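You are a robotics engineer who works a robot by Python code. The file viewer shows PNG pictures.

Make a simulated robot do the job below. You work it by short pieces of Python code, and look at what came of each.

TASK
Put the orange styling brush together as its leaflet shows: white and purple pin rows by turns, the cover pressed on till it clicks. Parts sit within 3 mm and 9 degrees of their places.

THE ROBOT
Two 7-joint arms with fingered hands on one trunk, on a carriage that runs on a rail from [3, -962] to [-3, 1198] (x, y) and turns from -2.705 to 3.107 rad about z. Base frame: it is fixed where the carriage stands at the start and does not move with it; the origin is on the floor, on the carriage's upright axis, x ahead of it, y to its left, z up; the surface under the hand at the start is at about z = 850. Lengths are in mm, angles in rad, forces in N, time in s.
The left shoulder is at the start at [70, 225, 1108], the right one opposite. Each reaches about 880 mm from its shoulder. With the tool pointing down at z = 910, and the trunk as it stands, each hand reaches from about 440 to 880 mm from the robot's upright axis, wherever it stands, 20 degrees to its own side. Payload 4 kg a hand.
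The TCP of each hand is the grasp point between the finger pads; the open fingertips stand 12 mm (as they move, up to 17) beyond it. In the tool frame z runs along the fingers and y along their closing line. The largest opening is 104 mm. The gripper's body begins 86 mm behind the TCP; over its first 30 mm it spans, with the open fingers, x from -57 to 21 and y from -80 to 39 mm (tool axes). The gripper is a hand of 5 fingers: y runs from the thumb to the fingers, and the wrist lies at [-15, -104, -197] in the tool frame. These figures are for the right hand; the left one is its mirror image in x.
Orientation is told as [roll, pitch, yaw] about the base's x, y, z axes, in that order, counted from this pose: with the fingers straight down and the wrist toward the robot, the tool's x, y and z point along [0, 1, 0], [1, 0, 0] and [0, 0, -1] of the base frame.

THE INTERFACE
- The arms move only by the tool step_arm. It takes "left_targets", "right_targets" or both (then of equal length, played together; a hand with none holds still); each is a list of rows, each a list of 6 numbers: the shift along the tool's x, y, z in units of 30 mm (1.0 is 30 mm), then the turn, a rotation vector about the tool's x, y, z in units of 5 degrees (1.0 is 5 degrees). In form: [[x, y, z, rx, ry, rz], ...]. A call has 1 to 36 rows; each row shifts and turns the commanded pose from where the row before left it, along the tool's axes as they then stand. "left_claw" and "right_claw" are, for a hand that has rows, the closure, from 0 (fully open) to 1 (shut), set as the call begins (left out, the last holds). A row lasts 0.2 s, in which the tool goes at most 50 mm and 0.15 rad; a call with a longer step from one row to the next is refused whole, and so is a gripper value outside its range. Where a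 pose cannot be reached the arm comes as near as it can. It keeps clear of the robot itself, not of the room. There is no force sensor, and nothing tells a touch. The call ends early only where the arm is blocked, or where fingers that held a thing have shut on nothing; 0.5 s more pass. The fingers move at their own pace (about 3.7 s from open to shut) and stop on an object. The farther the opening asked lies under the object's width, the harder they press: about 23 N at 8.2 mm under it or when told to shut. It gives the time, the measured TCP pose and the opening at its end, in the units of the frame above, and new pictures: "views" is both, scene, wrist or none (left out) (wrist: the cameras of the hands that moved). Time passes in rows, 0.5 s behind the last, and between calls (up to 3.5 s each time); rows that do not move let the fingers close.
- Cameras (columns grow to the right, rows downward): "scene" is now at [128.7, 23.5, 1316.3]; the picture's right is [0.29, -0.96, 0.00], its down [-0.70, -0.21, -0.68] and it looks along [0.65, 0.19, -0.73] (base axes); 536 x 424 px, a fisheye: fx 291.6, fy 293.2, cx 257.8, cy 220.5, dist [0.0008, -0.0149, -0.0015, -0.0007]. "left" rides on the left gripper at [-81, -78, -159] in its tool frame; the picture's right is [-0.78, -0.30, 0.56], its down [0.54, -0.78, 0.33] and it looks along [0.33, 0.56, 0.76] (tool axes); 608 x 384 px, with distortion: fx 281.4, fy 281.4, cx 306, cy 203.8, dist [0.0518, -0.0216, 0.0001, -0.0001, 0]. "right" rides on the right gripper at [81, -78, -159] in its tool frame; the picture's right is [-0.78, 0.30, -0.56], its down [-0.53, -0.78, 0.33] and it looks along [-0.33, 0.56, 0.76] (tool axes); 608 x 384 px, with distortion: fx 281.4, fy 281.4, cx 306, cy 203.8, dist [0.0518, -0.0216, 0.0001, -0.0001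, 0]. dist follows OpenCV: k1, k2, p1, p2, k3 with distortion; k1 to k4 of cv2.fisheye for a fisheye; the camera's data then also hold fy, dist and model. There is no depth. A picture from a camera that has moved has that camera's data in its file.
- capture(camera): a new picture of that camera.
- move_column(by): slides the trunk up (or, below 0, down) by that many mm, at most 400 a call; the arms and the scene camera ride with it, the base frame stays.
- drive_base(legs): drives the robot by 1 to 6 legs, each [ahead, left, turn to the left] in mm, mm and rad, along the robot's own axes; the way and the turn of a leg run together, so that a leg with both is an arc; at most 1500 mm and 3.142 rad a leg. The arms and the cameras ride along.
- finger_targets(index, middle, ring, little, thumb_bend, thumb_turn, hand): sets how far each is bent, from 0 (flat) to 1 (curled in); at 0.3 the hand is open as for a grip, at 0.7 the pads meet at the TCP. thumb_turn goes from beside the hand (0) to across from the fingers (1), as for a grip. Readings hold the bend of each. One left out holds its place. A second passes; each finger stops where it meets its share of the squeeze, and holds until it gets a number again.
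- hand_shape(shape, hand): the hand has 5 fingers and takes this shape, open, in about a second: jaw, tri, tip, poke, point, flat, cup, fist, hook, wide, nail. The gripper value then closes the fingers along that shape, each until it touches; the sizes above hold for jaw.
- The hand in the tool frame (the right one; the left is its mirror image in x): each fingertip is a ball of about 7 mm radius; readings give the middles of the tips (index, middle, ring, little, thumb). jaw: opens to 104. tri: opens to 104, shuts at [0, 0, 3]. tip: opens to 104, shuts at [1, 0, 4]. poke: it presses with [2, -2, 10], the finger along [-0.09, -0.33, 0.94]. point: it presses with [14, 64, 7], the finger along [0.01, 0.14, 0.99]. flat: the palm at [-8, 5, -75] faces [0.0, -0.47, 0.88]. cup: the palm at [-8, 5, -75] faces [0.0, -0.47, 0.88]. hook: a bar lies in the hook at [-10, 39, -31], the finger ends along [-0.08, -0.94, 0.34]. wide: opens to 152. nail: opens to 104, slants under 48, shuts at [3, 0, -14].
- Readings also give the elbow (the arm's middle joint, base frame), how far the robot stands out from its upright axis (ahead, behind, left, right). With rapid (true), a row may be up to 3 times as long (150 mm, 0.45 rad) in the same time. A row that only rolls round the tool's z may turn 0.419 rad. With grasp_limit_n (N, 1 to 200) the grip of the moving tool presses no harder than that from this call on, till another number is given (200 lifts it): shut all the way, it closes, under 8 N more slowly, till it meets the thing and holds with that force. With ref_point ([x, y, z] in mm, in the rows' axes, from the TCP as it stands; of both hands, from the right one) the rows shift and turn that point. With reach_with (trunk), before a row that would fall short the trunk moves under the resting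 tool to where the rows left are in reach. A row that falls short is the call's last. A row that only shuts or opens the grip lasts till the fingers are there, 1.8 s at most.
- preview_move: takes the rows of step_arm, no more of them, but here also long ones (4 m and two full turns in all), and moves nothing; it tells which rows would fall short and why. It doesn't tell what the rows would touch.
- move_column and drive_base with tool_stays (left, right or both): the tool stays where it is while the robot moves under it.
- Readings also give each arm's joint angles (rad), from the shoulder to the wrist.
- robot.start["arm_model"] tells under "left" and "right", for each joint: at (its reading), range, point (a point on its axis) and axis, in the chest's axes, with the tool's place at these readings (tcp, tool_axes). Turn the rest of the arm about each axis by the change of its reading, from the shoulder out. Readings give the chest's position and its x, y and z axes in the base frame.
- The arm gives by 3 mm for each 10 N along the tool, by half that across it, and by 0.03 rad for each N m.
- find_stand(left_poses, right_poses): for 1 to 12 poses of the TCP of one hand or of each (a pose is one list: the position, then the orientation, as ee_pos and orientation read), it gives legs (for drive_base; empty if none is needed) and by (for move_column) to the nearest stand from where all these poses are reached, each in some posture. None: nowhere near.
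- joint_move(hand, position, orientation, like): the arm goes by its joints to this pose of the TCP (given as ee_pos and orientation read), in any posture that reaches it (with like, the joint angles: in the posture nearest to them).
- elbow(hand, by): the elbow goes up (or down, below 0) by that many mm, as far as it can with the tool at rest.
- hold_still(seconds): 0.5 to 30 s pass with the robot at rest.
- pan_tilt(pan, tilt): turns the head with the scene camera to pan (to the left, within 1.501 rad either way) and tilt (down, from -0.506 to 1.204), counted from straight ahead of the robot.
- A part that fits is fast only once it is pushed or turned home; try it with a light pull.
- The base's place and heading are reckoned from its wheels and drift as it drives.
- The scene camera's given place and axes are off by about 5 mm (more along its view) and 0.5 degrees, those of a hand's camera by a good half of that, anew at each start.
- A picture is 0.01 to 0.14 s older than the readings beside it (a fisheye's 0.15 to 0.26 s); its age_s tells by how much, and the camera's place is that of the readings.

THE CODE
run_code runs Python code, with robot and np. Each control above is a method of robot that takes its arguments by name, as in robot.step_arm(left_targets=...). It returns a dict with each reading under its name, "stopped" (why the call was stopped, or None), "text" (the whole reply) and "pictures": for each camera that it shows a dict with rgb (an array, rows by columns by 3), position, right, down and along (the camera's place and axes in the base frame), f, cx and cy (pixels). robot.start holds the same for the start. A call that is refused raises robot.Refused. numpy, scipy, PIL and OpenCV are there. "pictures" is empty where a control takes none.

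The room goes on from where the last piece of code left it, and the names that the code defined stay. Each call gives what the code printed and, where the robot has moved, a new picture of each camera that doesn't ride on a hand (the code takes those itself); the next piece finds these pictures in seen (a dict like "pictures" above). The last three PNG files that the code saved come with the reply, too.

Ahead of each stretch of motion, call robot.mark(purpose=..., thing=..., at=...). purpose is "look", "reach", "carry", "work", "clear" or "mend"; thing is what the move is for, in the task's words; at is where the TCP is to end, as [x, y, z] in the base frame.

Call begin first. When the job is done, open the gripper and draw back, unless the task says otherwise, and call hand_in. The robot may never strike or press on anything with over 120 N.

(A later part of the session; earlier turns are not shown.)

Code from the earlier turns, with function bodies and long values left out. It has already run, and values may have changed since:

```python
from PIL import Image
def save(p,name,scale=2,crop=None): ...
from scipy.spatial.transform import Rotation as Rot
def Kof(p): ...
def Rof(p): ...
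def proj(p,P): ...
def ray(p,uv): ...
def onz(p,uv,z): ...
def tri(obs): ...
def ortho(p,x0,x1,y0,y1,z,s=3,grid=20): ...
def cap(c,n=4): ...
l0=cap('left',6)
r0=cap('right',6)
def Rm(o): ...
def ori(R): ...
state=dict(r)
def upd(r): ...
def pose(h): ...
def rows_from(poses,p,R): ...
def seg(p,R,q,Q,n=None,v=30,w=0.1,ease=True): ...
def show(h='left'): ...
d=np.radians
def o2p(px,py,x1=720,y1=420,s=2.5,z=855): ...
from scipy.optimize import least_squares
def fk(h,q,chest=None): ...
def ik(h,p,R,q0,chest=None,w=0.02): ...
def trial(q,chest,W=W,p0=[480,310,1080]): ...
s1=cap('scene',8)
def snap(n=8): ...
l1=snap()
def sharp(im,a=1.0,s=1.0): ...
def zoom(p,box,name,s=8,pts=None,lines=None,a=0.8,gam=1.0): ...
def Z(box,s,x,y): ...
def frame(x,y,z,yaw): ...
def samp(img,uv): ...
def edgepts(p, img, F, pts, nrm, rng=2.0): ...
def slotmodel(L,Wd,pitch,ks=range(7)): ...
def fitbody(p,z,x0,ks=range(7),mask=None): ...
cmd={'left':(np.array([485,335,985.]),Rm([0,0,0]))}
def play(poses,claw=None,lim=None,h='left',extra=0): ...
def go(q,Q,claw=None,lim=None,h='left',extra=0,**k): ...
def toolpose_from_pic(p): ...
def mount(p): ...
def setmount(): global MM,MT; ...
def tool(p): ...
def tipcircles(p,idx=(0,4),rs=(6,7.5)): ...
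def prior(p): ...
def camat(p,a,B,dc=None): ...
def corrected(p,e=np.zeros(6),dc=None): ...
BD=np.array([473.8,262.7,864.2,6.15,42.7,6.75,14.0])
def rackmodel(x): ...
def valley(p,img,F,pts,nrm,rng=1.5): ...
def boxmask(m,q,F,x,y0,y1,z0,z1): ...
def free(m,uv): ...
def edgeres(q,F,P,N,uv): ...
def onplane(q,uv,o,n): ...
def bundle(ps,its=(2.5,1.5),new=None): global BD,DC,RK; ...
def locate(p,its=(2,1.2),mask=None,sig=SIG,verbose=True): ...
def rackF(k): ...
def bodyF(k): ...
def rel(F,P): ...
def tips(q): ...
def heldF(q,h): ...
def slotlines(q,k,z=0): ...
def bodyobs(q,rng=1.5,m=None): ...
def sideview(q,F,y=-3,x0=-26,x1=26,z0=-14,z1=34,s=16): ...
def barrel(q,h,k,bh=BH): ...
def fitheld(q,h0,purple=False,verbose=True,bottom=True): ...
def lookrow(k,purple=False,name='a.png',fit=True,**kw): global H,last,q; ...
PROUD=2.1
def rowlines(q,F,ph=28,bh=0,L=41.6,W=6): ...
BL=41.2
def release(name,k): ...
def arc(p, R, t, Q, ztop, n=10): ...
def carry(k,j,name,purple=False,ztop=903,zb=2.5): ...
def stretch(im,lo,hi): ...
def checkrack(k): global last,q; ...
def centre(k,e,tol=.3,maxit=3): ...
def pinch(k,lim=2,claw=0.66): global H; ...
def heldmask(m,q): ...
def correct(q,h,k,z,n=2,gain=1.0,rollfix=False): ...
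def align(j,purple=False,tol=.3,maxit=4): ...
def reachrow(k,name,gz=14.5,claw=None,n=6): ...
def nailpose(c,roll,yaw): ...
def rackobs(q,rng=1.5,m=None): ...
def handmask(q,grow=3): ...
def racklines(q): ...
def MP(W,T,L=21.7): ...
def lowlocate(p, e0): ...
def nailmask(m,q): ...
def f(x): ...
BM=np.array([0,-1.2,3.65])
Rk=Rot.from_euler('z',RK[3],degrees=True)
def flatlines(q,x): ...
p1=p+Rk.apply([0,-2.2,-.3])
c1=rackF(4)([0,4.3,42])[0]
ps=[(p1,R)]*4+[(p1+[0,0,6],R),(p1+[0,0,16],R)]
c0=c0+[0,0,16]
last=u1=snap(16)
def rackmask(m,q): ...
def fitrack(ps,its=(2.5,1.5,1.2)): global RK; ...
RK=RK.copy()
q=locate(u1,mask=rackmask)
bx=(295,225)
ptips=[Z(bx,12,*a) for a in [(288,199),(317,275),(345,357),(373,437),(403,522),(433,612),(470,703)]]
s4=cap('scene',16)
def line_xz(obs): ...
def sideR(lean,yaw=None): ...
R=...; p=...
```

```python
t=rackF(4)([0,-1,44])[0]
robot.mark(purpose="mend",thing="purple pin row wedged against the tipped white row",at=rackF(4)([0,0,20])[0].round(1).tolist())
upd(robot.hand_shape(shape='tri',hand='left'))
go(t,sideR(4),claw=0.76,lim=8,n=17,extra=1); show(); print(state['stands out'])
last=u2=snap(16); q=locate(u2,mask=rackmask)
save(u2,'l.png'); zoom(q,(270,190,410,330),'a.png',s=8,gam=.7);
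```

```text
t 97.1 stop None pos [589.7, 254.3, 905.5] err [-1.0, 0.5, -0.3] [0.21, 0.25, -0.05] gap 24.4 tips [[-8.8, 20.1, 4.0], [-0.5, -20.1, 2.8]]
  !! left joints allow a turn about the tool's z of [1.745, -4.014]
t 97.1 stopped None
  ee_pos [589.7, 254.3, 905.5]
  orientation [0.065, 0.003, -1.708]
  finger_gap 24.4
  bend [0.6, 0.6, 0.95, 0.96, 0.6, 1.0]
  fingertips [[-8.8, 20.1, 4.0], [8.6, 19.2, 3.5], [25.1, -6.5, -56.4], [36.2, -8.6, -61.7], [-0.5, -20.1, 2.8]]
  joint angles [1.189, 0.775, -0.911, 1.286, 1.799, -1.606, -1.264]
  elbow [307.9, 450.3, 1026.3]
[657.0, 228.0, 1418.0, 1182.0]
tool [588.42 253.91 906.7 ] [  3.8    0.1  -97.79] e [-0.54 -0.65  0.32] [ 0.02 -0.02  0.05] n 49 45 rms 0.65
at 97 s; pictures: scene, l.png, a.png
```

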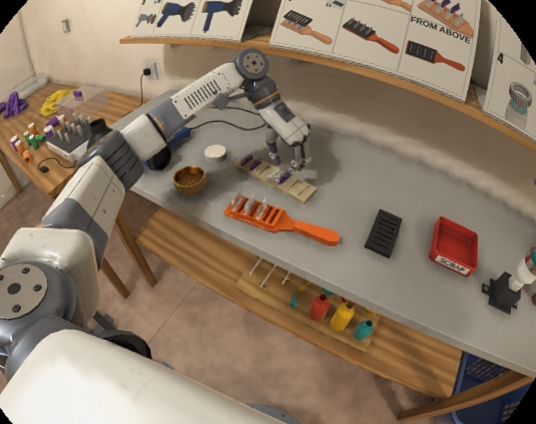

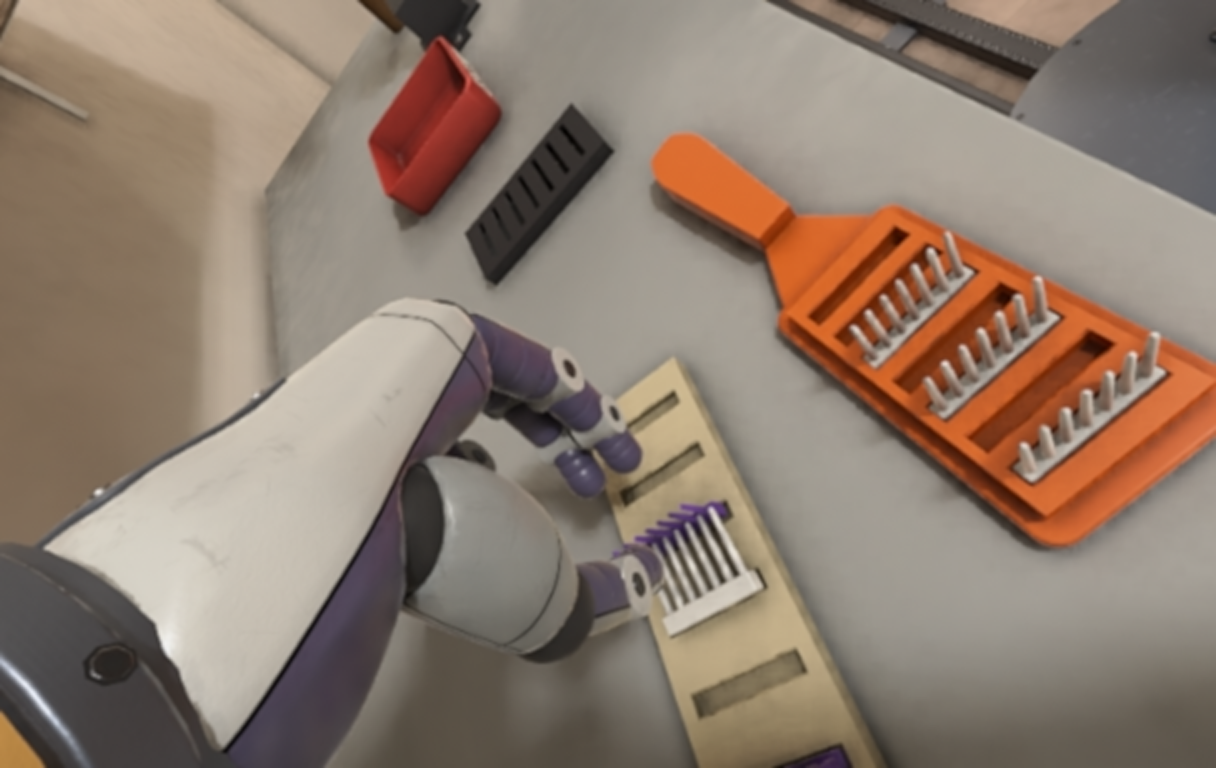

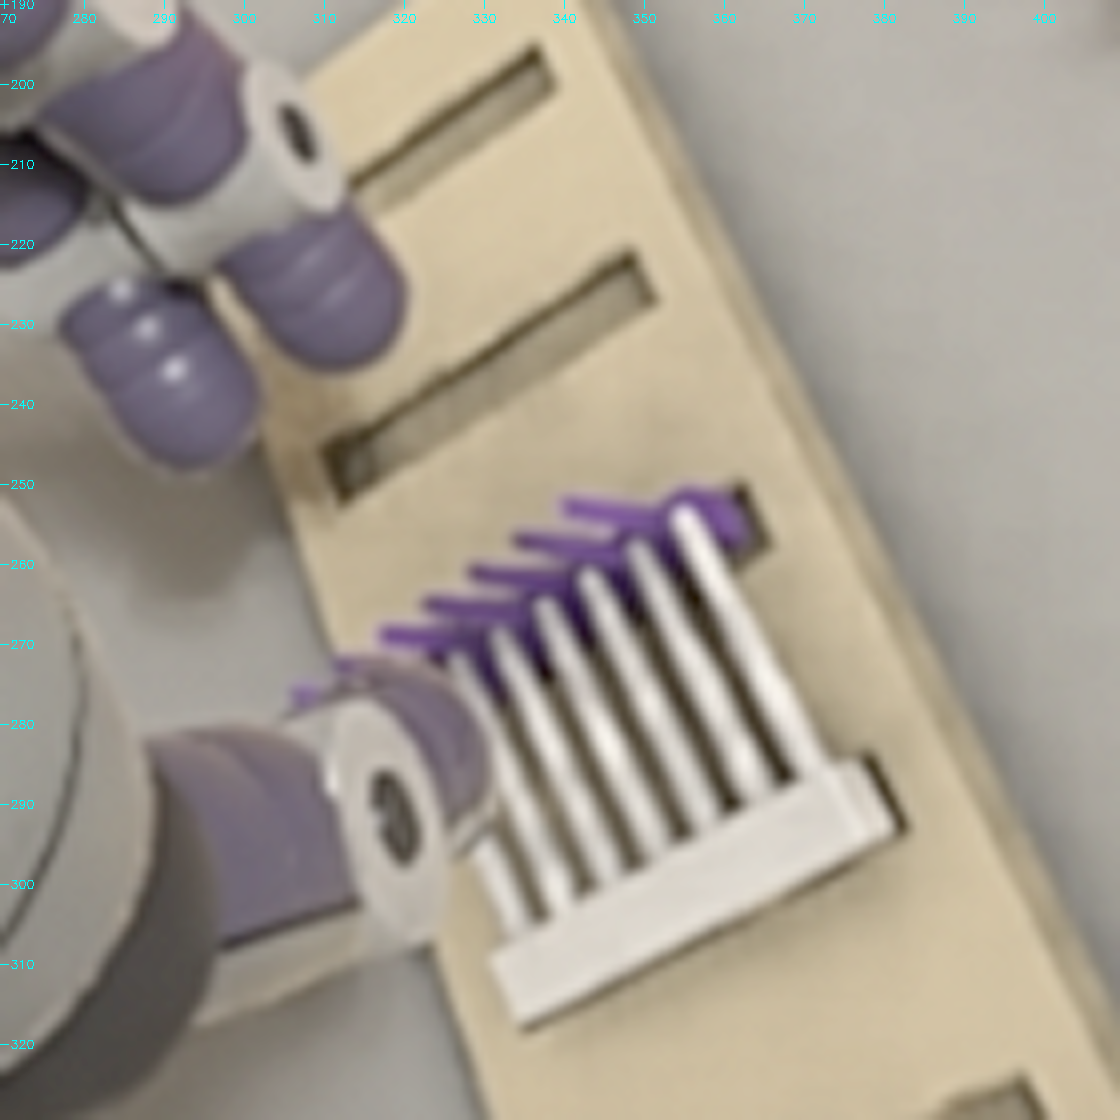

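```python
def nobody(m,q): rackmask(m,q); boxmask(m,q,frame(*BD[:4]),35,-60,60,-5,5)
q=locate(u2,mask=nobody); qa_=corrected(u1,u1['e']); b2=(270,190); b1=(295,225)
print('slots',[rel(rackF(k),onz(q,[Z(b2,8,*a) for a in pts_],RK[2]))[:,:2].round(1).tolist() for k,pts_ in ((5,[(633,249),(659,299),(318,455),(343,508)]),(4,[(742,480),(774,545)]),(3,[(872,751),(911,830),(521,1034)]))])
PP=lambda i:(18-6*i,0,17)
obsP=[(qa_,Z(b1,12,*a),PP(i)) for i,a in enumerate([(288,199),(317,275),(345,357),(373,437),(403,522),(433,612),(470,703)])]+[(q,Z(b2,8,*a),PP(i)) for i,a in enumerate([(300,696),(343,666),(388,635),(431,604),(477,573),(522,540),(571,507)])]
obsP+=[(qa_,Z(b1,12,628,850),(-21,3,0)),(qa_,Z(b1,12,615,752),(-18,0,0)),(qa_,Z(b1,12,422,268),(18,0,0)),(q,Z(b2,8,695,487),(-21,-3,0)),(q,Z(b2,8,752,540),(-21,3,-6))]
obsW=[(qa_,Z(b1,12,*a),b) for a,b in [((70,487),(21,3,3)),((140,443),(21,-3,3)),((420,298),(18,-27.7,0)),((438,368),(12,-27.7,0)),((497,528),(0,-27.7,0)),((522,606),(-6,-27.7,0)),((592,785),(-18,-27.7,0))]]
obsW+=[(q,Z(b2,8,*a),b) for a,b in [((490,957),(21,-3,3)),((518,1022),(21,3,3)),((822,767),(-21,-3,3)),((857,838),(-21,3,3)),((682,518),(-18,-27.7,0)),((637,550),(-12,-27.7,0)),((590,579),(-6,-27.7,0)),((546,609),(0,-27.7,0)),((501,638),(6,-27.7,0))]]
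def fitrow(obs,F,x0):
    s_=least_squares(lambda x:np.concatenate([proj(c,F(Rot.from_rotvec(d(x[3:])).apply(P)+x[:3]))[0]-uv for c,uv,P in obs]),x0,loss='soft_l1',f_scale=.5); print(s_.x.round(2),np.std(s_.fun).round(2)); return s_.x
XP=fitrow(obsP,rackF(4),[0,0,4,0,7,0]); XW=fitrow(obsW,rackF(3),[0,0,4,0,7,0])
G=lambda x,P:(Rot.from_rotvec(d(x[3:])).apply(P)+x[:3]).round(1).tolist()
print('purple',G(XP,[(21,0,-6),(-21,0,-6),(18,0,1.3),(-18,0,1.3),(0,0,13)]))
print('white',G(XW,[(21,3,-3),(-21,3,-3),(18,-29,0),(-18,-29,0)]))
```

```text
tool [589.82 253.82 906.89] [ 3.790e+00  5.000e-02 -9.782e+01] e [ 0.86 -0.73  0.51] [-0.03 -0.01  0.02] n 61 0 rms 0.47
slots [[[-21.7, -2.7], [-21.9, 3.8], [22.0, -3.1], [21.3, 4.0]], [[-21.7, -3.2], [-21.8, 3.9]], [[-21.8, -3.4], [-21.9, 4.0], [22.1, 4.3]]]
[ 1.83 -0.2   4.44 -1.29  5.33  0.04] 0.67
[-0.34  0.13  2.75 -8.6   8.42 -0.14] 0.43
purple [[22.2, -0.3, -3.5], [-19.6, -0.3, 0.4], [19.9, -0.2, 4.1], [-16.0, -0.2, 7.4], [3.0, 0.1, 17.4]]
white [[20.0, 2.4, -3.7], [-21.6, 2.9, 2.4], [17.7, -28.8, 4.5], [-17.9, -28.3, 9.7]]
at 97 s; pictures: none, as the robot has not moved
```

```python
import inspect
p=snap(12); u2=p
Image.fromarray(p['rgb'].astype(np.uint8)).resize((1216,768),Image.LANCZOS).save('a.png')
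s=cap('scene',6); Image.fromarray(s['rgb'].astype(np.uint8)).resize((1072,848),Image.LANCZOS).save('b.png')
```

```text
at 97 s; pictures: a.png, b.png
```

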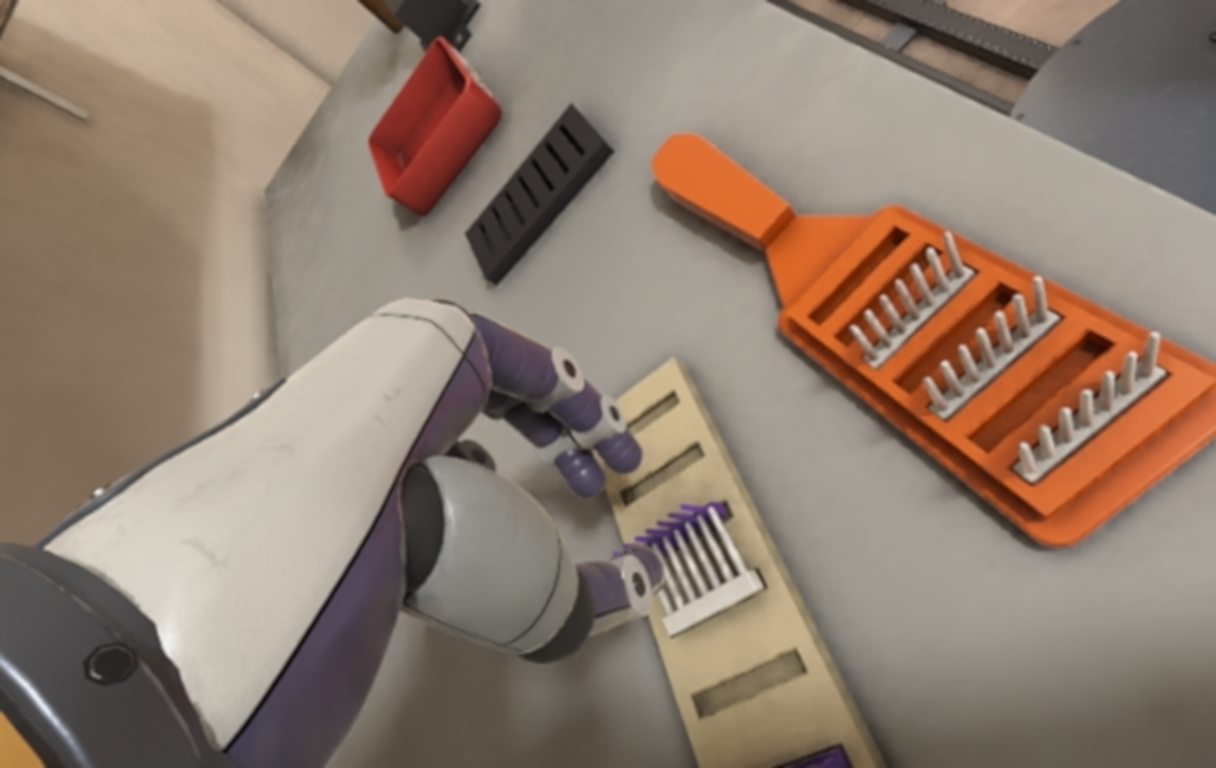

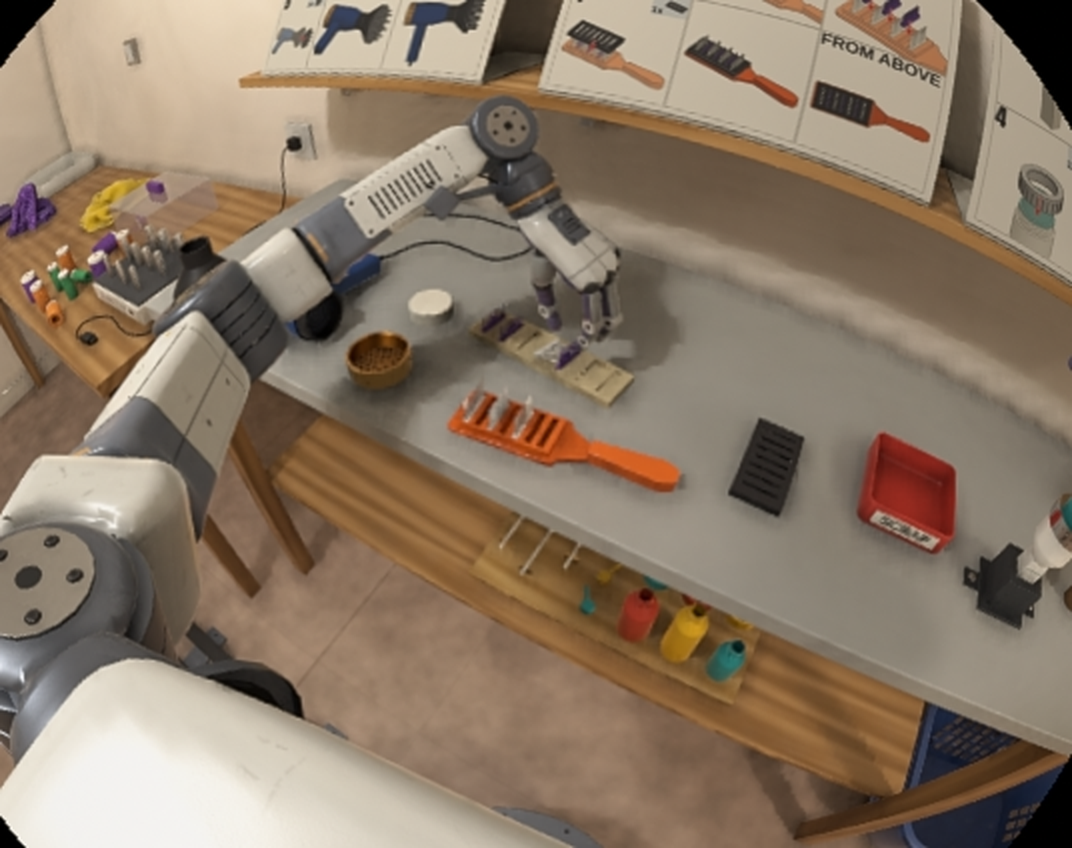

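```python
q=locate(u2,mask=nobody); print(rel(rackF(4),q['tool'][0])); show()
zoom(q,(270,205,400,335),'a.png',s=8,gam=.75)
a,B=q['tool']; print(rel(rackF(4),a+np.array(state['left_fingertips'])@B.T).round(1))
print(XP,XW)
```

```text
tool [589.85 253.82 906.85] [ 3.790e+00  6.000e-02 -9.782e+01] e [ 0.89 -0.73  0.47] [-0.02 -0.01  0.01] n 61 0 rms 0.47
[[-0.84621334 -1.07980474 45.07290699]]
t 97.1 stopped None
  ee_pos [589.7, 254.3, 905.5]
  orientation [0.065, 0.003, -1.708]
  finger_gap 24.4
  bend [0.6, 0.6, 0.95, 0.96, 0.6, 1.0]
  fingertips [[-8.8, 20.1, 4.0], [8.6, 19.2, 3.5], [25.1, -6.5, -56.4], [36.2, -8.6, -61.7], [-0.5, -20.1, 2.8]]
  joint angles [1.189, 0.775, -0.911, 1.286, 1.799, -1.606, -1.264]
  elbow [307.9, 450.3, 1026.3]
[[ -9.4 -21.2  40.5]
 [  8.  -20.3  42.1]
 [ 20.5   5.4 103. ]
 [ 31.2   7.5 109. ]
 [ -1.2  19.   42.3]]
[ 1.83256533 -0.20036113  4.43888651 -1.29099047  5.32699126  0.04404261] [-0.33776507  0.12923589  2.74842458 -8.60026065  8.41907228 -0.14232791]
at 97 s; pictures: a.png
```

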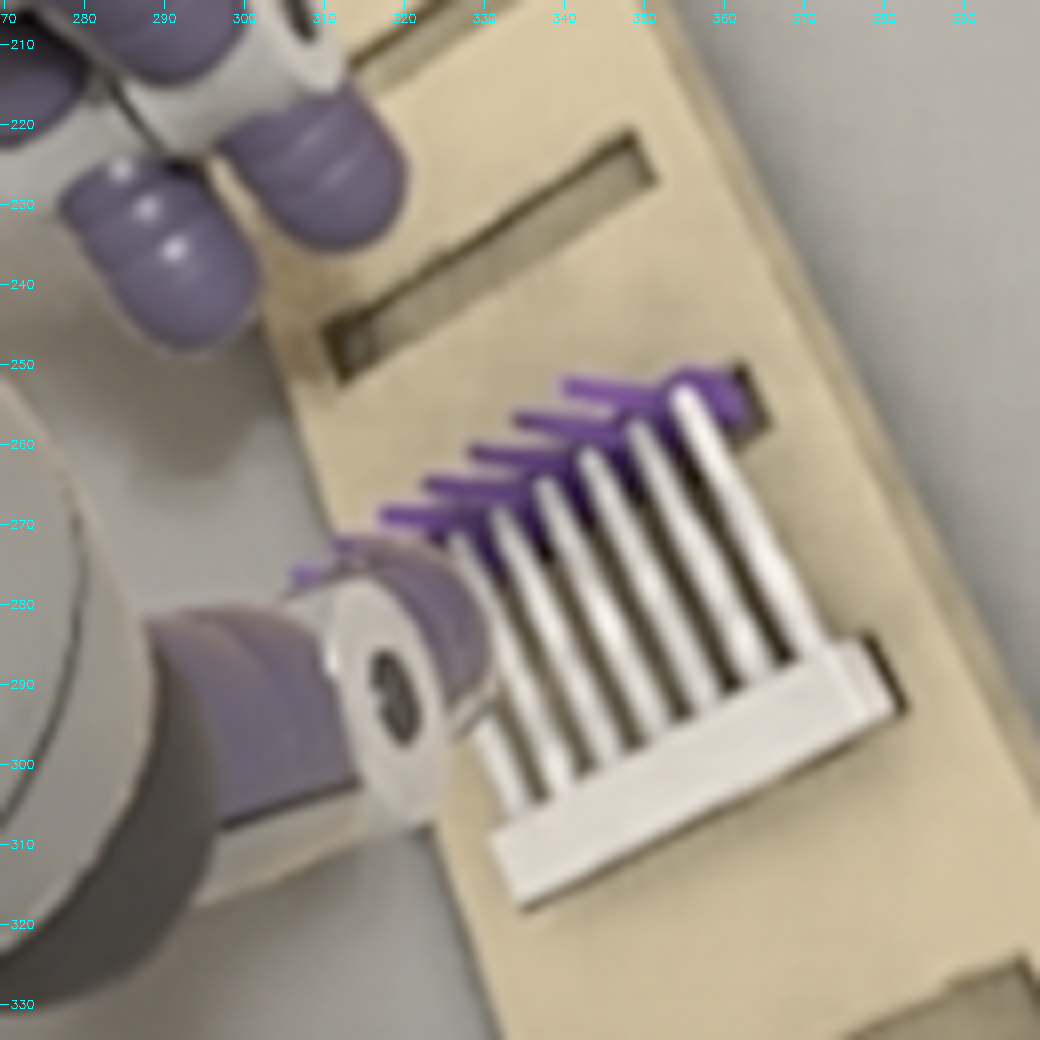

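```python
t=rackF(4)([3.8,-0.4,19.2])[0]
robot.mark(purpose="mend",thing="purple pin row under the tipped white row",at=t.round(1).tolist())
go(t,sideR(4),n=4,extra=1,claw=0.82)
def XF(k,x): return lambda P: rackF(k)(Rot.from_rotvec(d(x[3:])).apply(np.array(P,float))+x[:3])
def look3(box=(265,205,395,325),name='a.png',s=8,extra=None):
    global q,last
    last=snap(12); q=locate(last,mask=nobody); a,B=q['tool']
    print('tcp',rel(rackF(4),a).round(2),'tips',rel(rackF(4),a+np.array(state['left_fingertips'])[[0,1,4]]@B.T).round(1).tolist())
    zoom(q,box,name,s=s,gam=.75,lines=extra(q) if extra else None)
look3(); u3=last
zoom(q,(265,205,395,325),'b.png',s=8,gam=.75,lines=rowlines(q,XF(4,XP),ph=20,L=BL)+tipcircles(q,(0,1,4),(6,6,7.5)))
```

```text
t 98.4 stop None pos [593.6, 254.5, 881.3] err [-0.9, 0.6, 0.3] [0.21, 0.25, 0.06] gap 17.4 tips [[-9.3, 17.3, 3.5], [0.4, -16.7, 3.2]]
  !! left joints allow a turn about the tool's z of [1.745, -4.014]
tool [593.85 254.11 880.96] [  3.76   0.13 -97.72] e [ 0.2  -0.49 -0.18] [-0.01  0.01  0.02] n 42 0 rms 0.39
tcp [[ 3.08 -0.26 19.18]] tips [[-5.9, -17.6, 15.0], [12.1, -17.4, 15.7], [3.7, 16.5, 16.1]]
at 98 s; pictures: scene, a.png, b.png
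```

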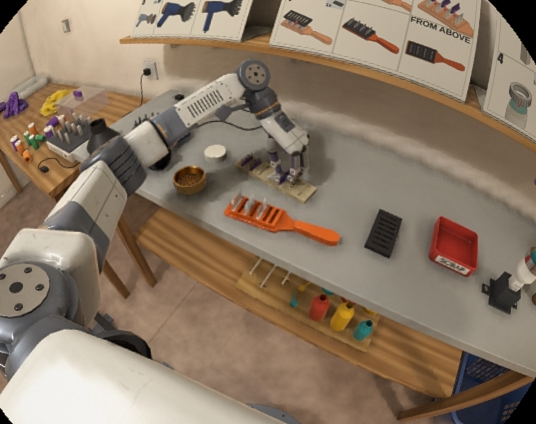

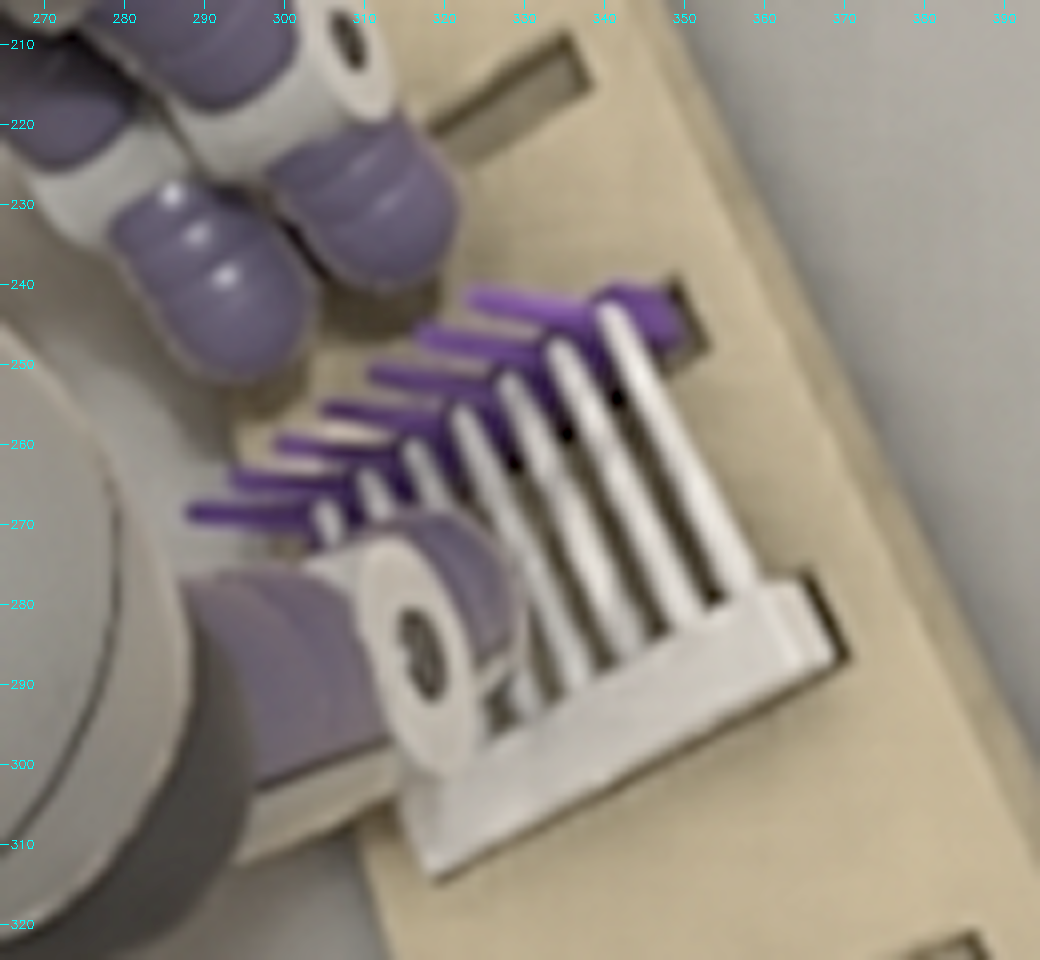

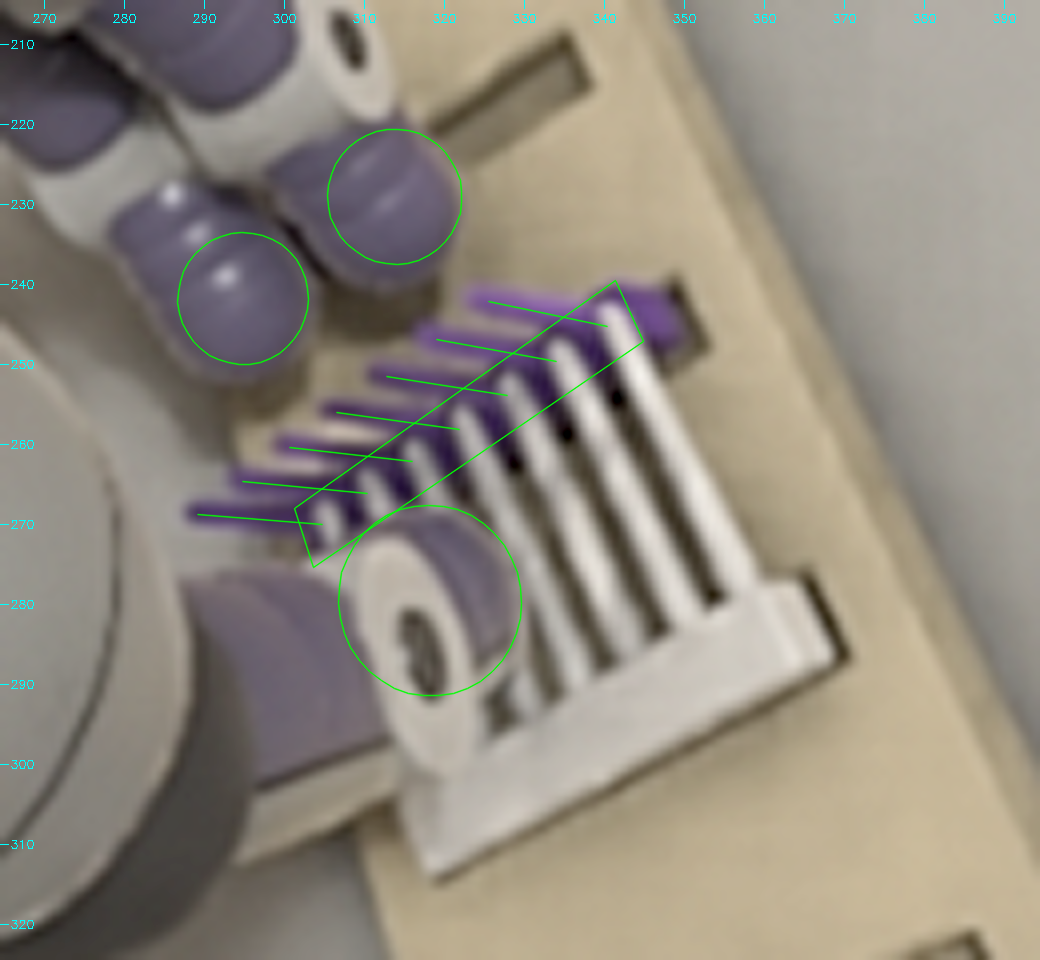

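```python
play([],claw=1.0,lim=4,extra=1)
look3(); u4=last
zoom(q,(265,205,395,325),'b.png',s=8,gam=.75,lines=rowlines(q,XF(4,XP),ph=20,L=BL)+tipcircles(q,(0,1,4),(6,6,7.5)))
```

```text
t 99.9 stop None pos [593.6, 254.5, 881.6] err [-0.9, 0.6, 0.6] [0.21, 0.25, 0.06] gap 0.1 tips [[-10.2, 6.0, 4.8], [-0.1, -5.9, 2.9]]
  !! left joints allow a turn about the tool's z of [1.745, -4.014]
tool [593.76 254.23 881.06] [  3.75   0.14 -97.69] e [ 0.14 -0.37 -0.29] [-0.    0.    0.02] n 46 0 rms 0.3
tcp [[ 2.97 -0.15 19.28]] tips [[-6.9, -6.2, 13.8], [11.4, -7.0, 15.9], [3.0, 5.8, 16.4]]
at 100 s; pictures: scene, a.png, b.png
```

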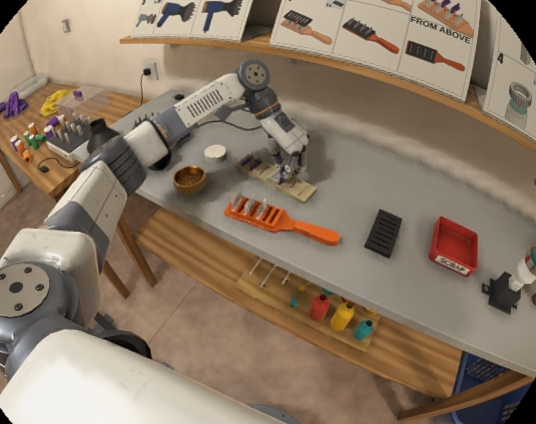

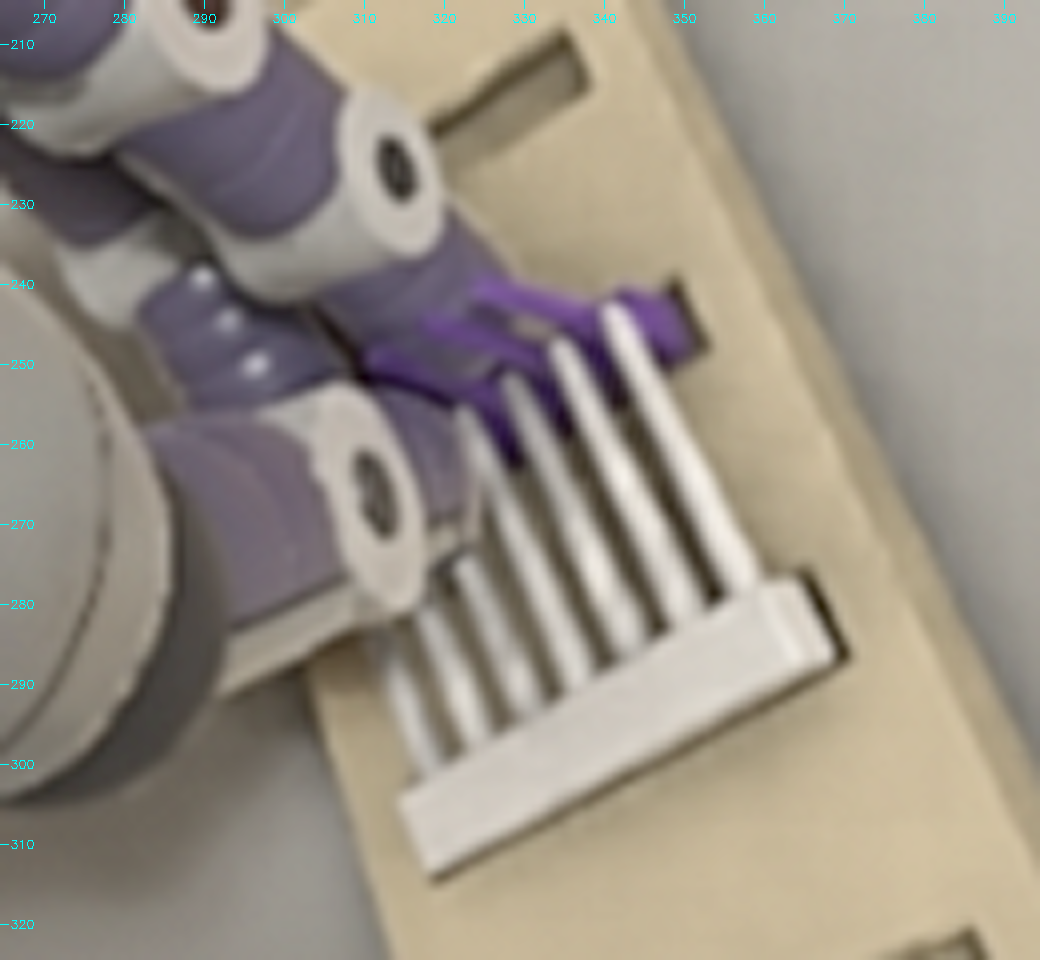

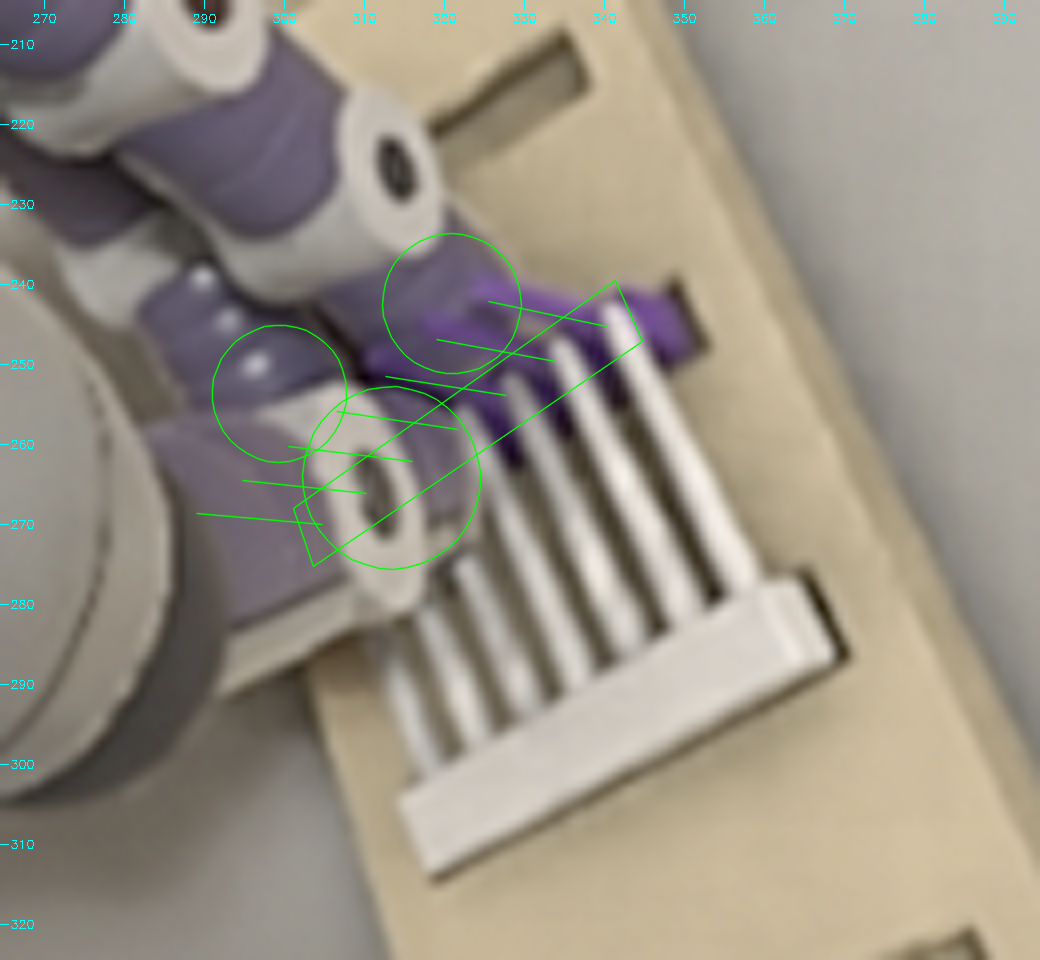

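```python
Rk=Rot.from_euler('z',RK[3],degrees=True)
def nudge(dv,n=2,R=None,**k):
    p,R_=cmd['left']; return play(seg(p,R_,p+Rk.apply(dv),R_ if R is None else R,n=n,ease=False),**k)
nudge([0,1.8,6],n=3,extra=1)
look3(); u5=last
```

```text
t 100.9 stop None pos [594.2, 255.7, 888.0] err [-0.6, 0.1, 1.0] [0.21, 0.25, 0.06] gap 0.1 tips [[-8.6, 6.1, 5.3], [-0.1, -6.3, 4.2]]
  !! left joints allow a turn about the tool's z of [1.745, -4.014]
tool [593.49 255.31 887.66] [ 3.740e+00  7.000e-02 -9.773e+01] e [ 0.25 -0.31 -0.31] [ 0.01 -0.    0.01] n 51 0 rms 0.29
tcp [[ 2.56  0.89 25.88]] tips [[-5.7, -5.2, 20.0], [11.9, -6.0, 22.6], [2.7, 7.2, 21.7]]
at 101 s; pictures: scene, a.png
```

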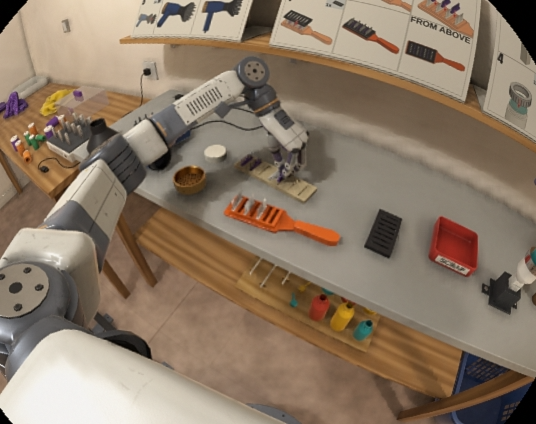

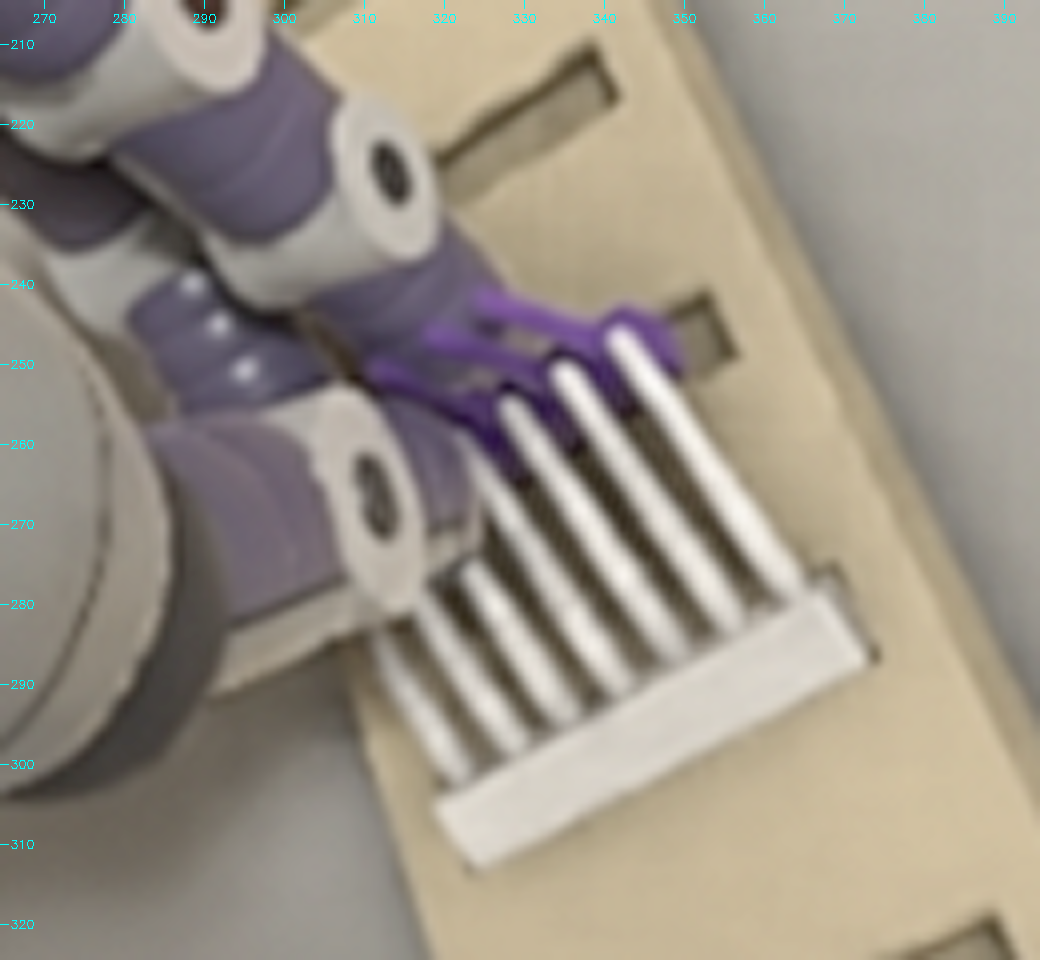

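```python
bx=(265,205,395,325)
ob=[(q,Z(bx,8,*uv),P) for uv,P in [((621,341),(-18,0,24.7)),((565,374),(-12,0,24.7)),((511,408),(-6,0,24.7)),((820,592),(-21,3,0)),((867,661),(-21,3,-6)),((482,869),(21,3,-6)),((433,812),(21,3,0))]]
W5=fitrow(ob,rackF(3),[0,-3,3,68,0,0])
print(Rot.from_rotvec(d(W5[3:])).as_euler('xyz',degrees=True), G(W5,[[-18,0,24.7],[18,0,24.7],[-21,0,-3],[21,0,-3]]))
ob=[(q,Z(bx,8,*uv),P) for uv,P in [((483,301),(-18,0,17)),((430,335),(-12,0,17)),((377,372),(-6,0,17)),((622,310),(-21,-3,0)),((682,368),(-21,3,-6))]]
P5=fitrow(ob,rackF(3),[1.8,-26,11,5,5,0])
print(Rot.from_rotvec(d(P5[3:])).as_euler('xyz',degrees=True), G(P5,[[-18,3,0],[18,3,0]]))
def rl(q,F,ph,L=42,bh=6):
    Ls=[proj(q,F([[x,0,0],[x,0,ph]])) for x in range(-18,19,6)]
    for z in (0,-bh): Ls.append(proj(q,F([[a*L/2,b*3,z] for a,b in[(1,1),(1,-1),(-1,-1),(-1,1),(1,1)]])))
    return Ls
zoom(q,(295,230,385,320),'a.png',s=11,gam=.7)
zoom(q,(295,230,385,320),'b.png',s=11,gam=.7,lines=rl(q,XF(3,W5),24.7)+rl(q,XF(3,P5),17))
```

```text
[-2.63 -1.11  6.05 61.03  3.32 -2.9 ] 0.27
[61.02854145  4.13452604 -0.77585599] [[-20.0, -22.5, 19.3], [15.9, -23.0, 16.7], [-23.6, 1.8, 6.1], [18.2, 1.2, 3.1]]
[  3.33 -27.16   8.97   4.66   3.87  -1.25] 0.48
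[ 4.62617404  3.91147577 -1.09035692] [[-14.5, -23.8, 10.4], [21.4, -24.5, 8.0]]
at 101 s; pictures: a.png, b.png
```

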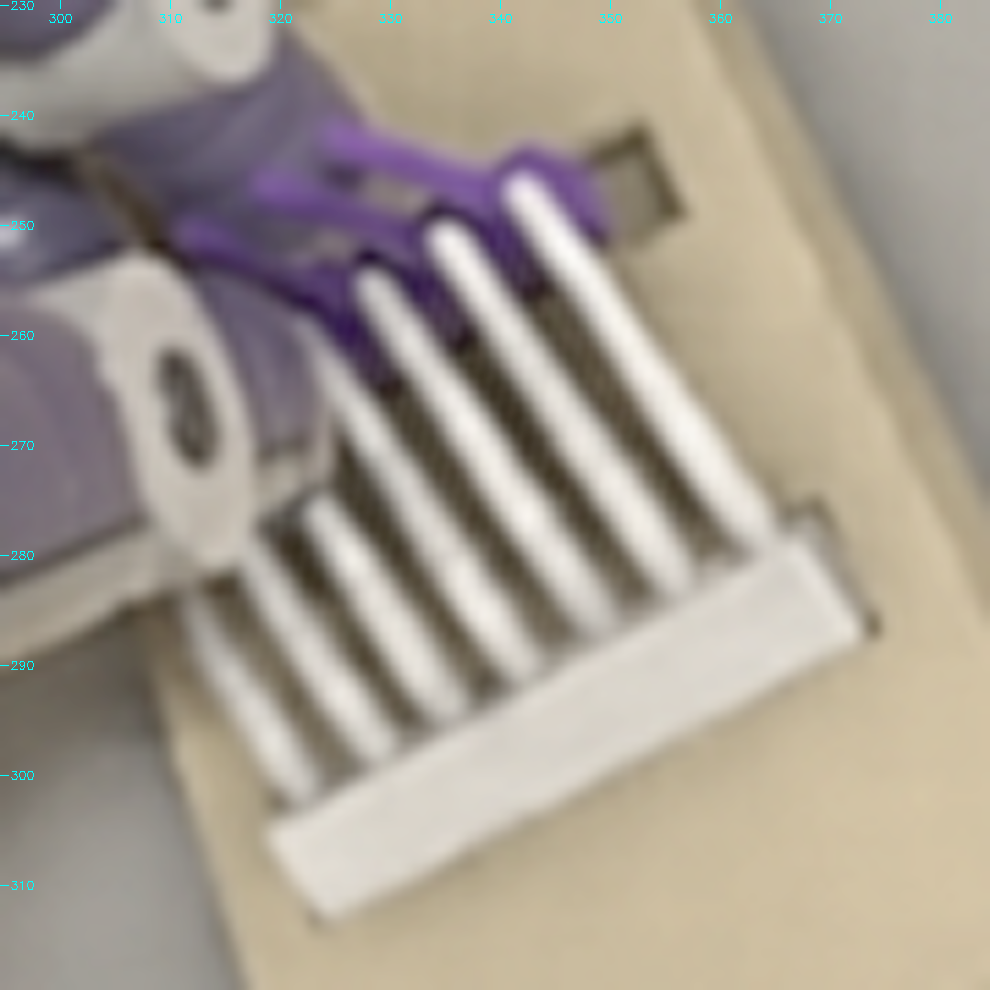

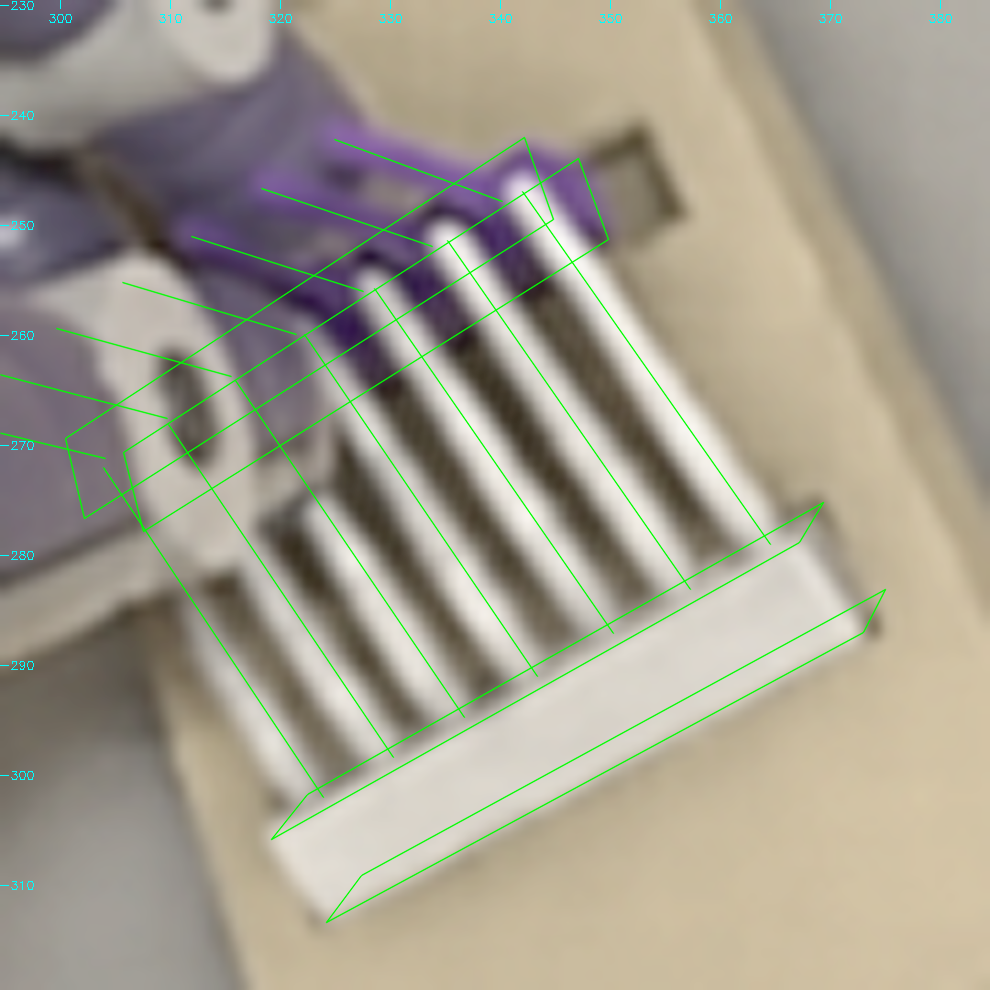

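```python
def Rr(x): return Rot.from_euler('xyz',x[3:6],degrees=True)
def EF(x,k=3): return lambda P: rackF(k)(Rr(x).apply(np.array(P,float))+x[:3])
def GE(x,P): return (Rr(x).apply(np.array(P,float))+x[:3]).round(1).tolist()
def fitW(q,pts,lines,x0,bx,s):
    def f(x):
        F=EF(x); r=[proj(q,F(P))[0]-Z(bx,s,*uv) for uv,P in pts]
        for uv,px in lines:
            a,b=proj(q,F([[px,0,0],[px,0,24]])); t=(b-a)/np.linalg.norm(b-a); e=np.array(Z(bx,s,*uv))-a; r.append([e[0]*t[1]-e[1]*t[0]])
        c=Rr(x).apply([0,0,-3])+x[:3]
        r.append([c[0]*1.0,c[1]*.7,x[5]*.5]); return np.concatenate(r)
    s_=least_squares(f,x0,loss='soft_l1',f_scale=.5); x=s_.x
    print('W',x.round(2),np.std(s_.fun).round(2),'tips',GE(x,[[-18,0,24.7],[18,0,24.7]]),'bar ends',GE(x,[[-21,0,-3],[21,0,-3]])); return x
b2=(295,230,385,320)
W5=fitW(q,[((521,186),(-18,0,24.7)),((444,235),(-12,0,24.7)),((371,282),(-6,0,24.7)),((797,536),(-21,3,0)),((862,632),(-21,3,-6)),((330,920),(21,3,-6)),((265,838),(21,3,0))],[((745,510),-18),((665,562),-12),((585,605),-6),((512,655),0),((435,695),6),((365,740),12),((293,775),18)],[0,-3,3,68,0,0],b2,11)
def fitP(q,pts,x0,bx,s,w=(1,.3,1,.1,.2,.5)):
    x0=np.array(x0,float)
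    def f(x):
        F=EF(x); r=[proj(q,F(P))[0]-Z(bx,s,*uv) for uv,P in pts]; r.append((x-x0)*w); return np.concatenate(r)
    s_=least_squares(f,x0,loss='soft_l1',f_scale=.5); x=s_.x
    print('P',x.round(2),np.std(s_.fun).round(2),'ledge',GE(x,[[-19,3,0],[17,3,0]])); return x
P5=fitP(q,[((330,132),(-18,0,17)),((260,185),(-12,0,17)),((188,235),(-6,0,17)),((528,150),(-21,-3,0)),((612,235),(-21,3,-6))],[1.4,-26.3,10.5,4,5.3,0],b2,11)
zoom(q,b2,'b.png',s=11,gam=.7,lines=rl(q,EF(W5),24.7)+rl(q,EF(P5),17))
```

```text
W [-1.12 -2.14  4.12 60.67  1.    0.17] 0.53 tips [[-18.8, -23.7, 16.5], [17.2, -23.6, 15.9]] bar ends [[-22.1, 0.4, 3.0], [19.8, 0.5, 2.3]]
P [  2.08 -25.83  10.62   6.15   5.08  -0.1 ] 0.42 ledge [[-16.8, -22.8, 12.6], [19.0, -22.9, 9.4]]
at 101 s; pictures: b.png
```

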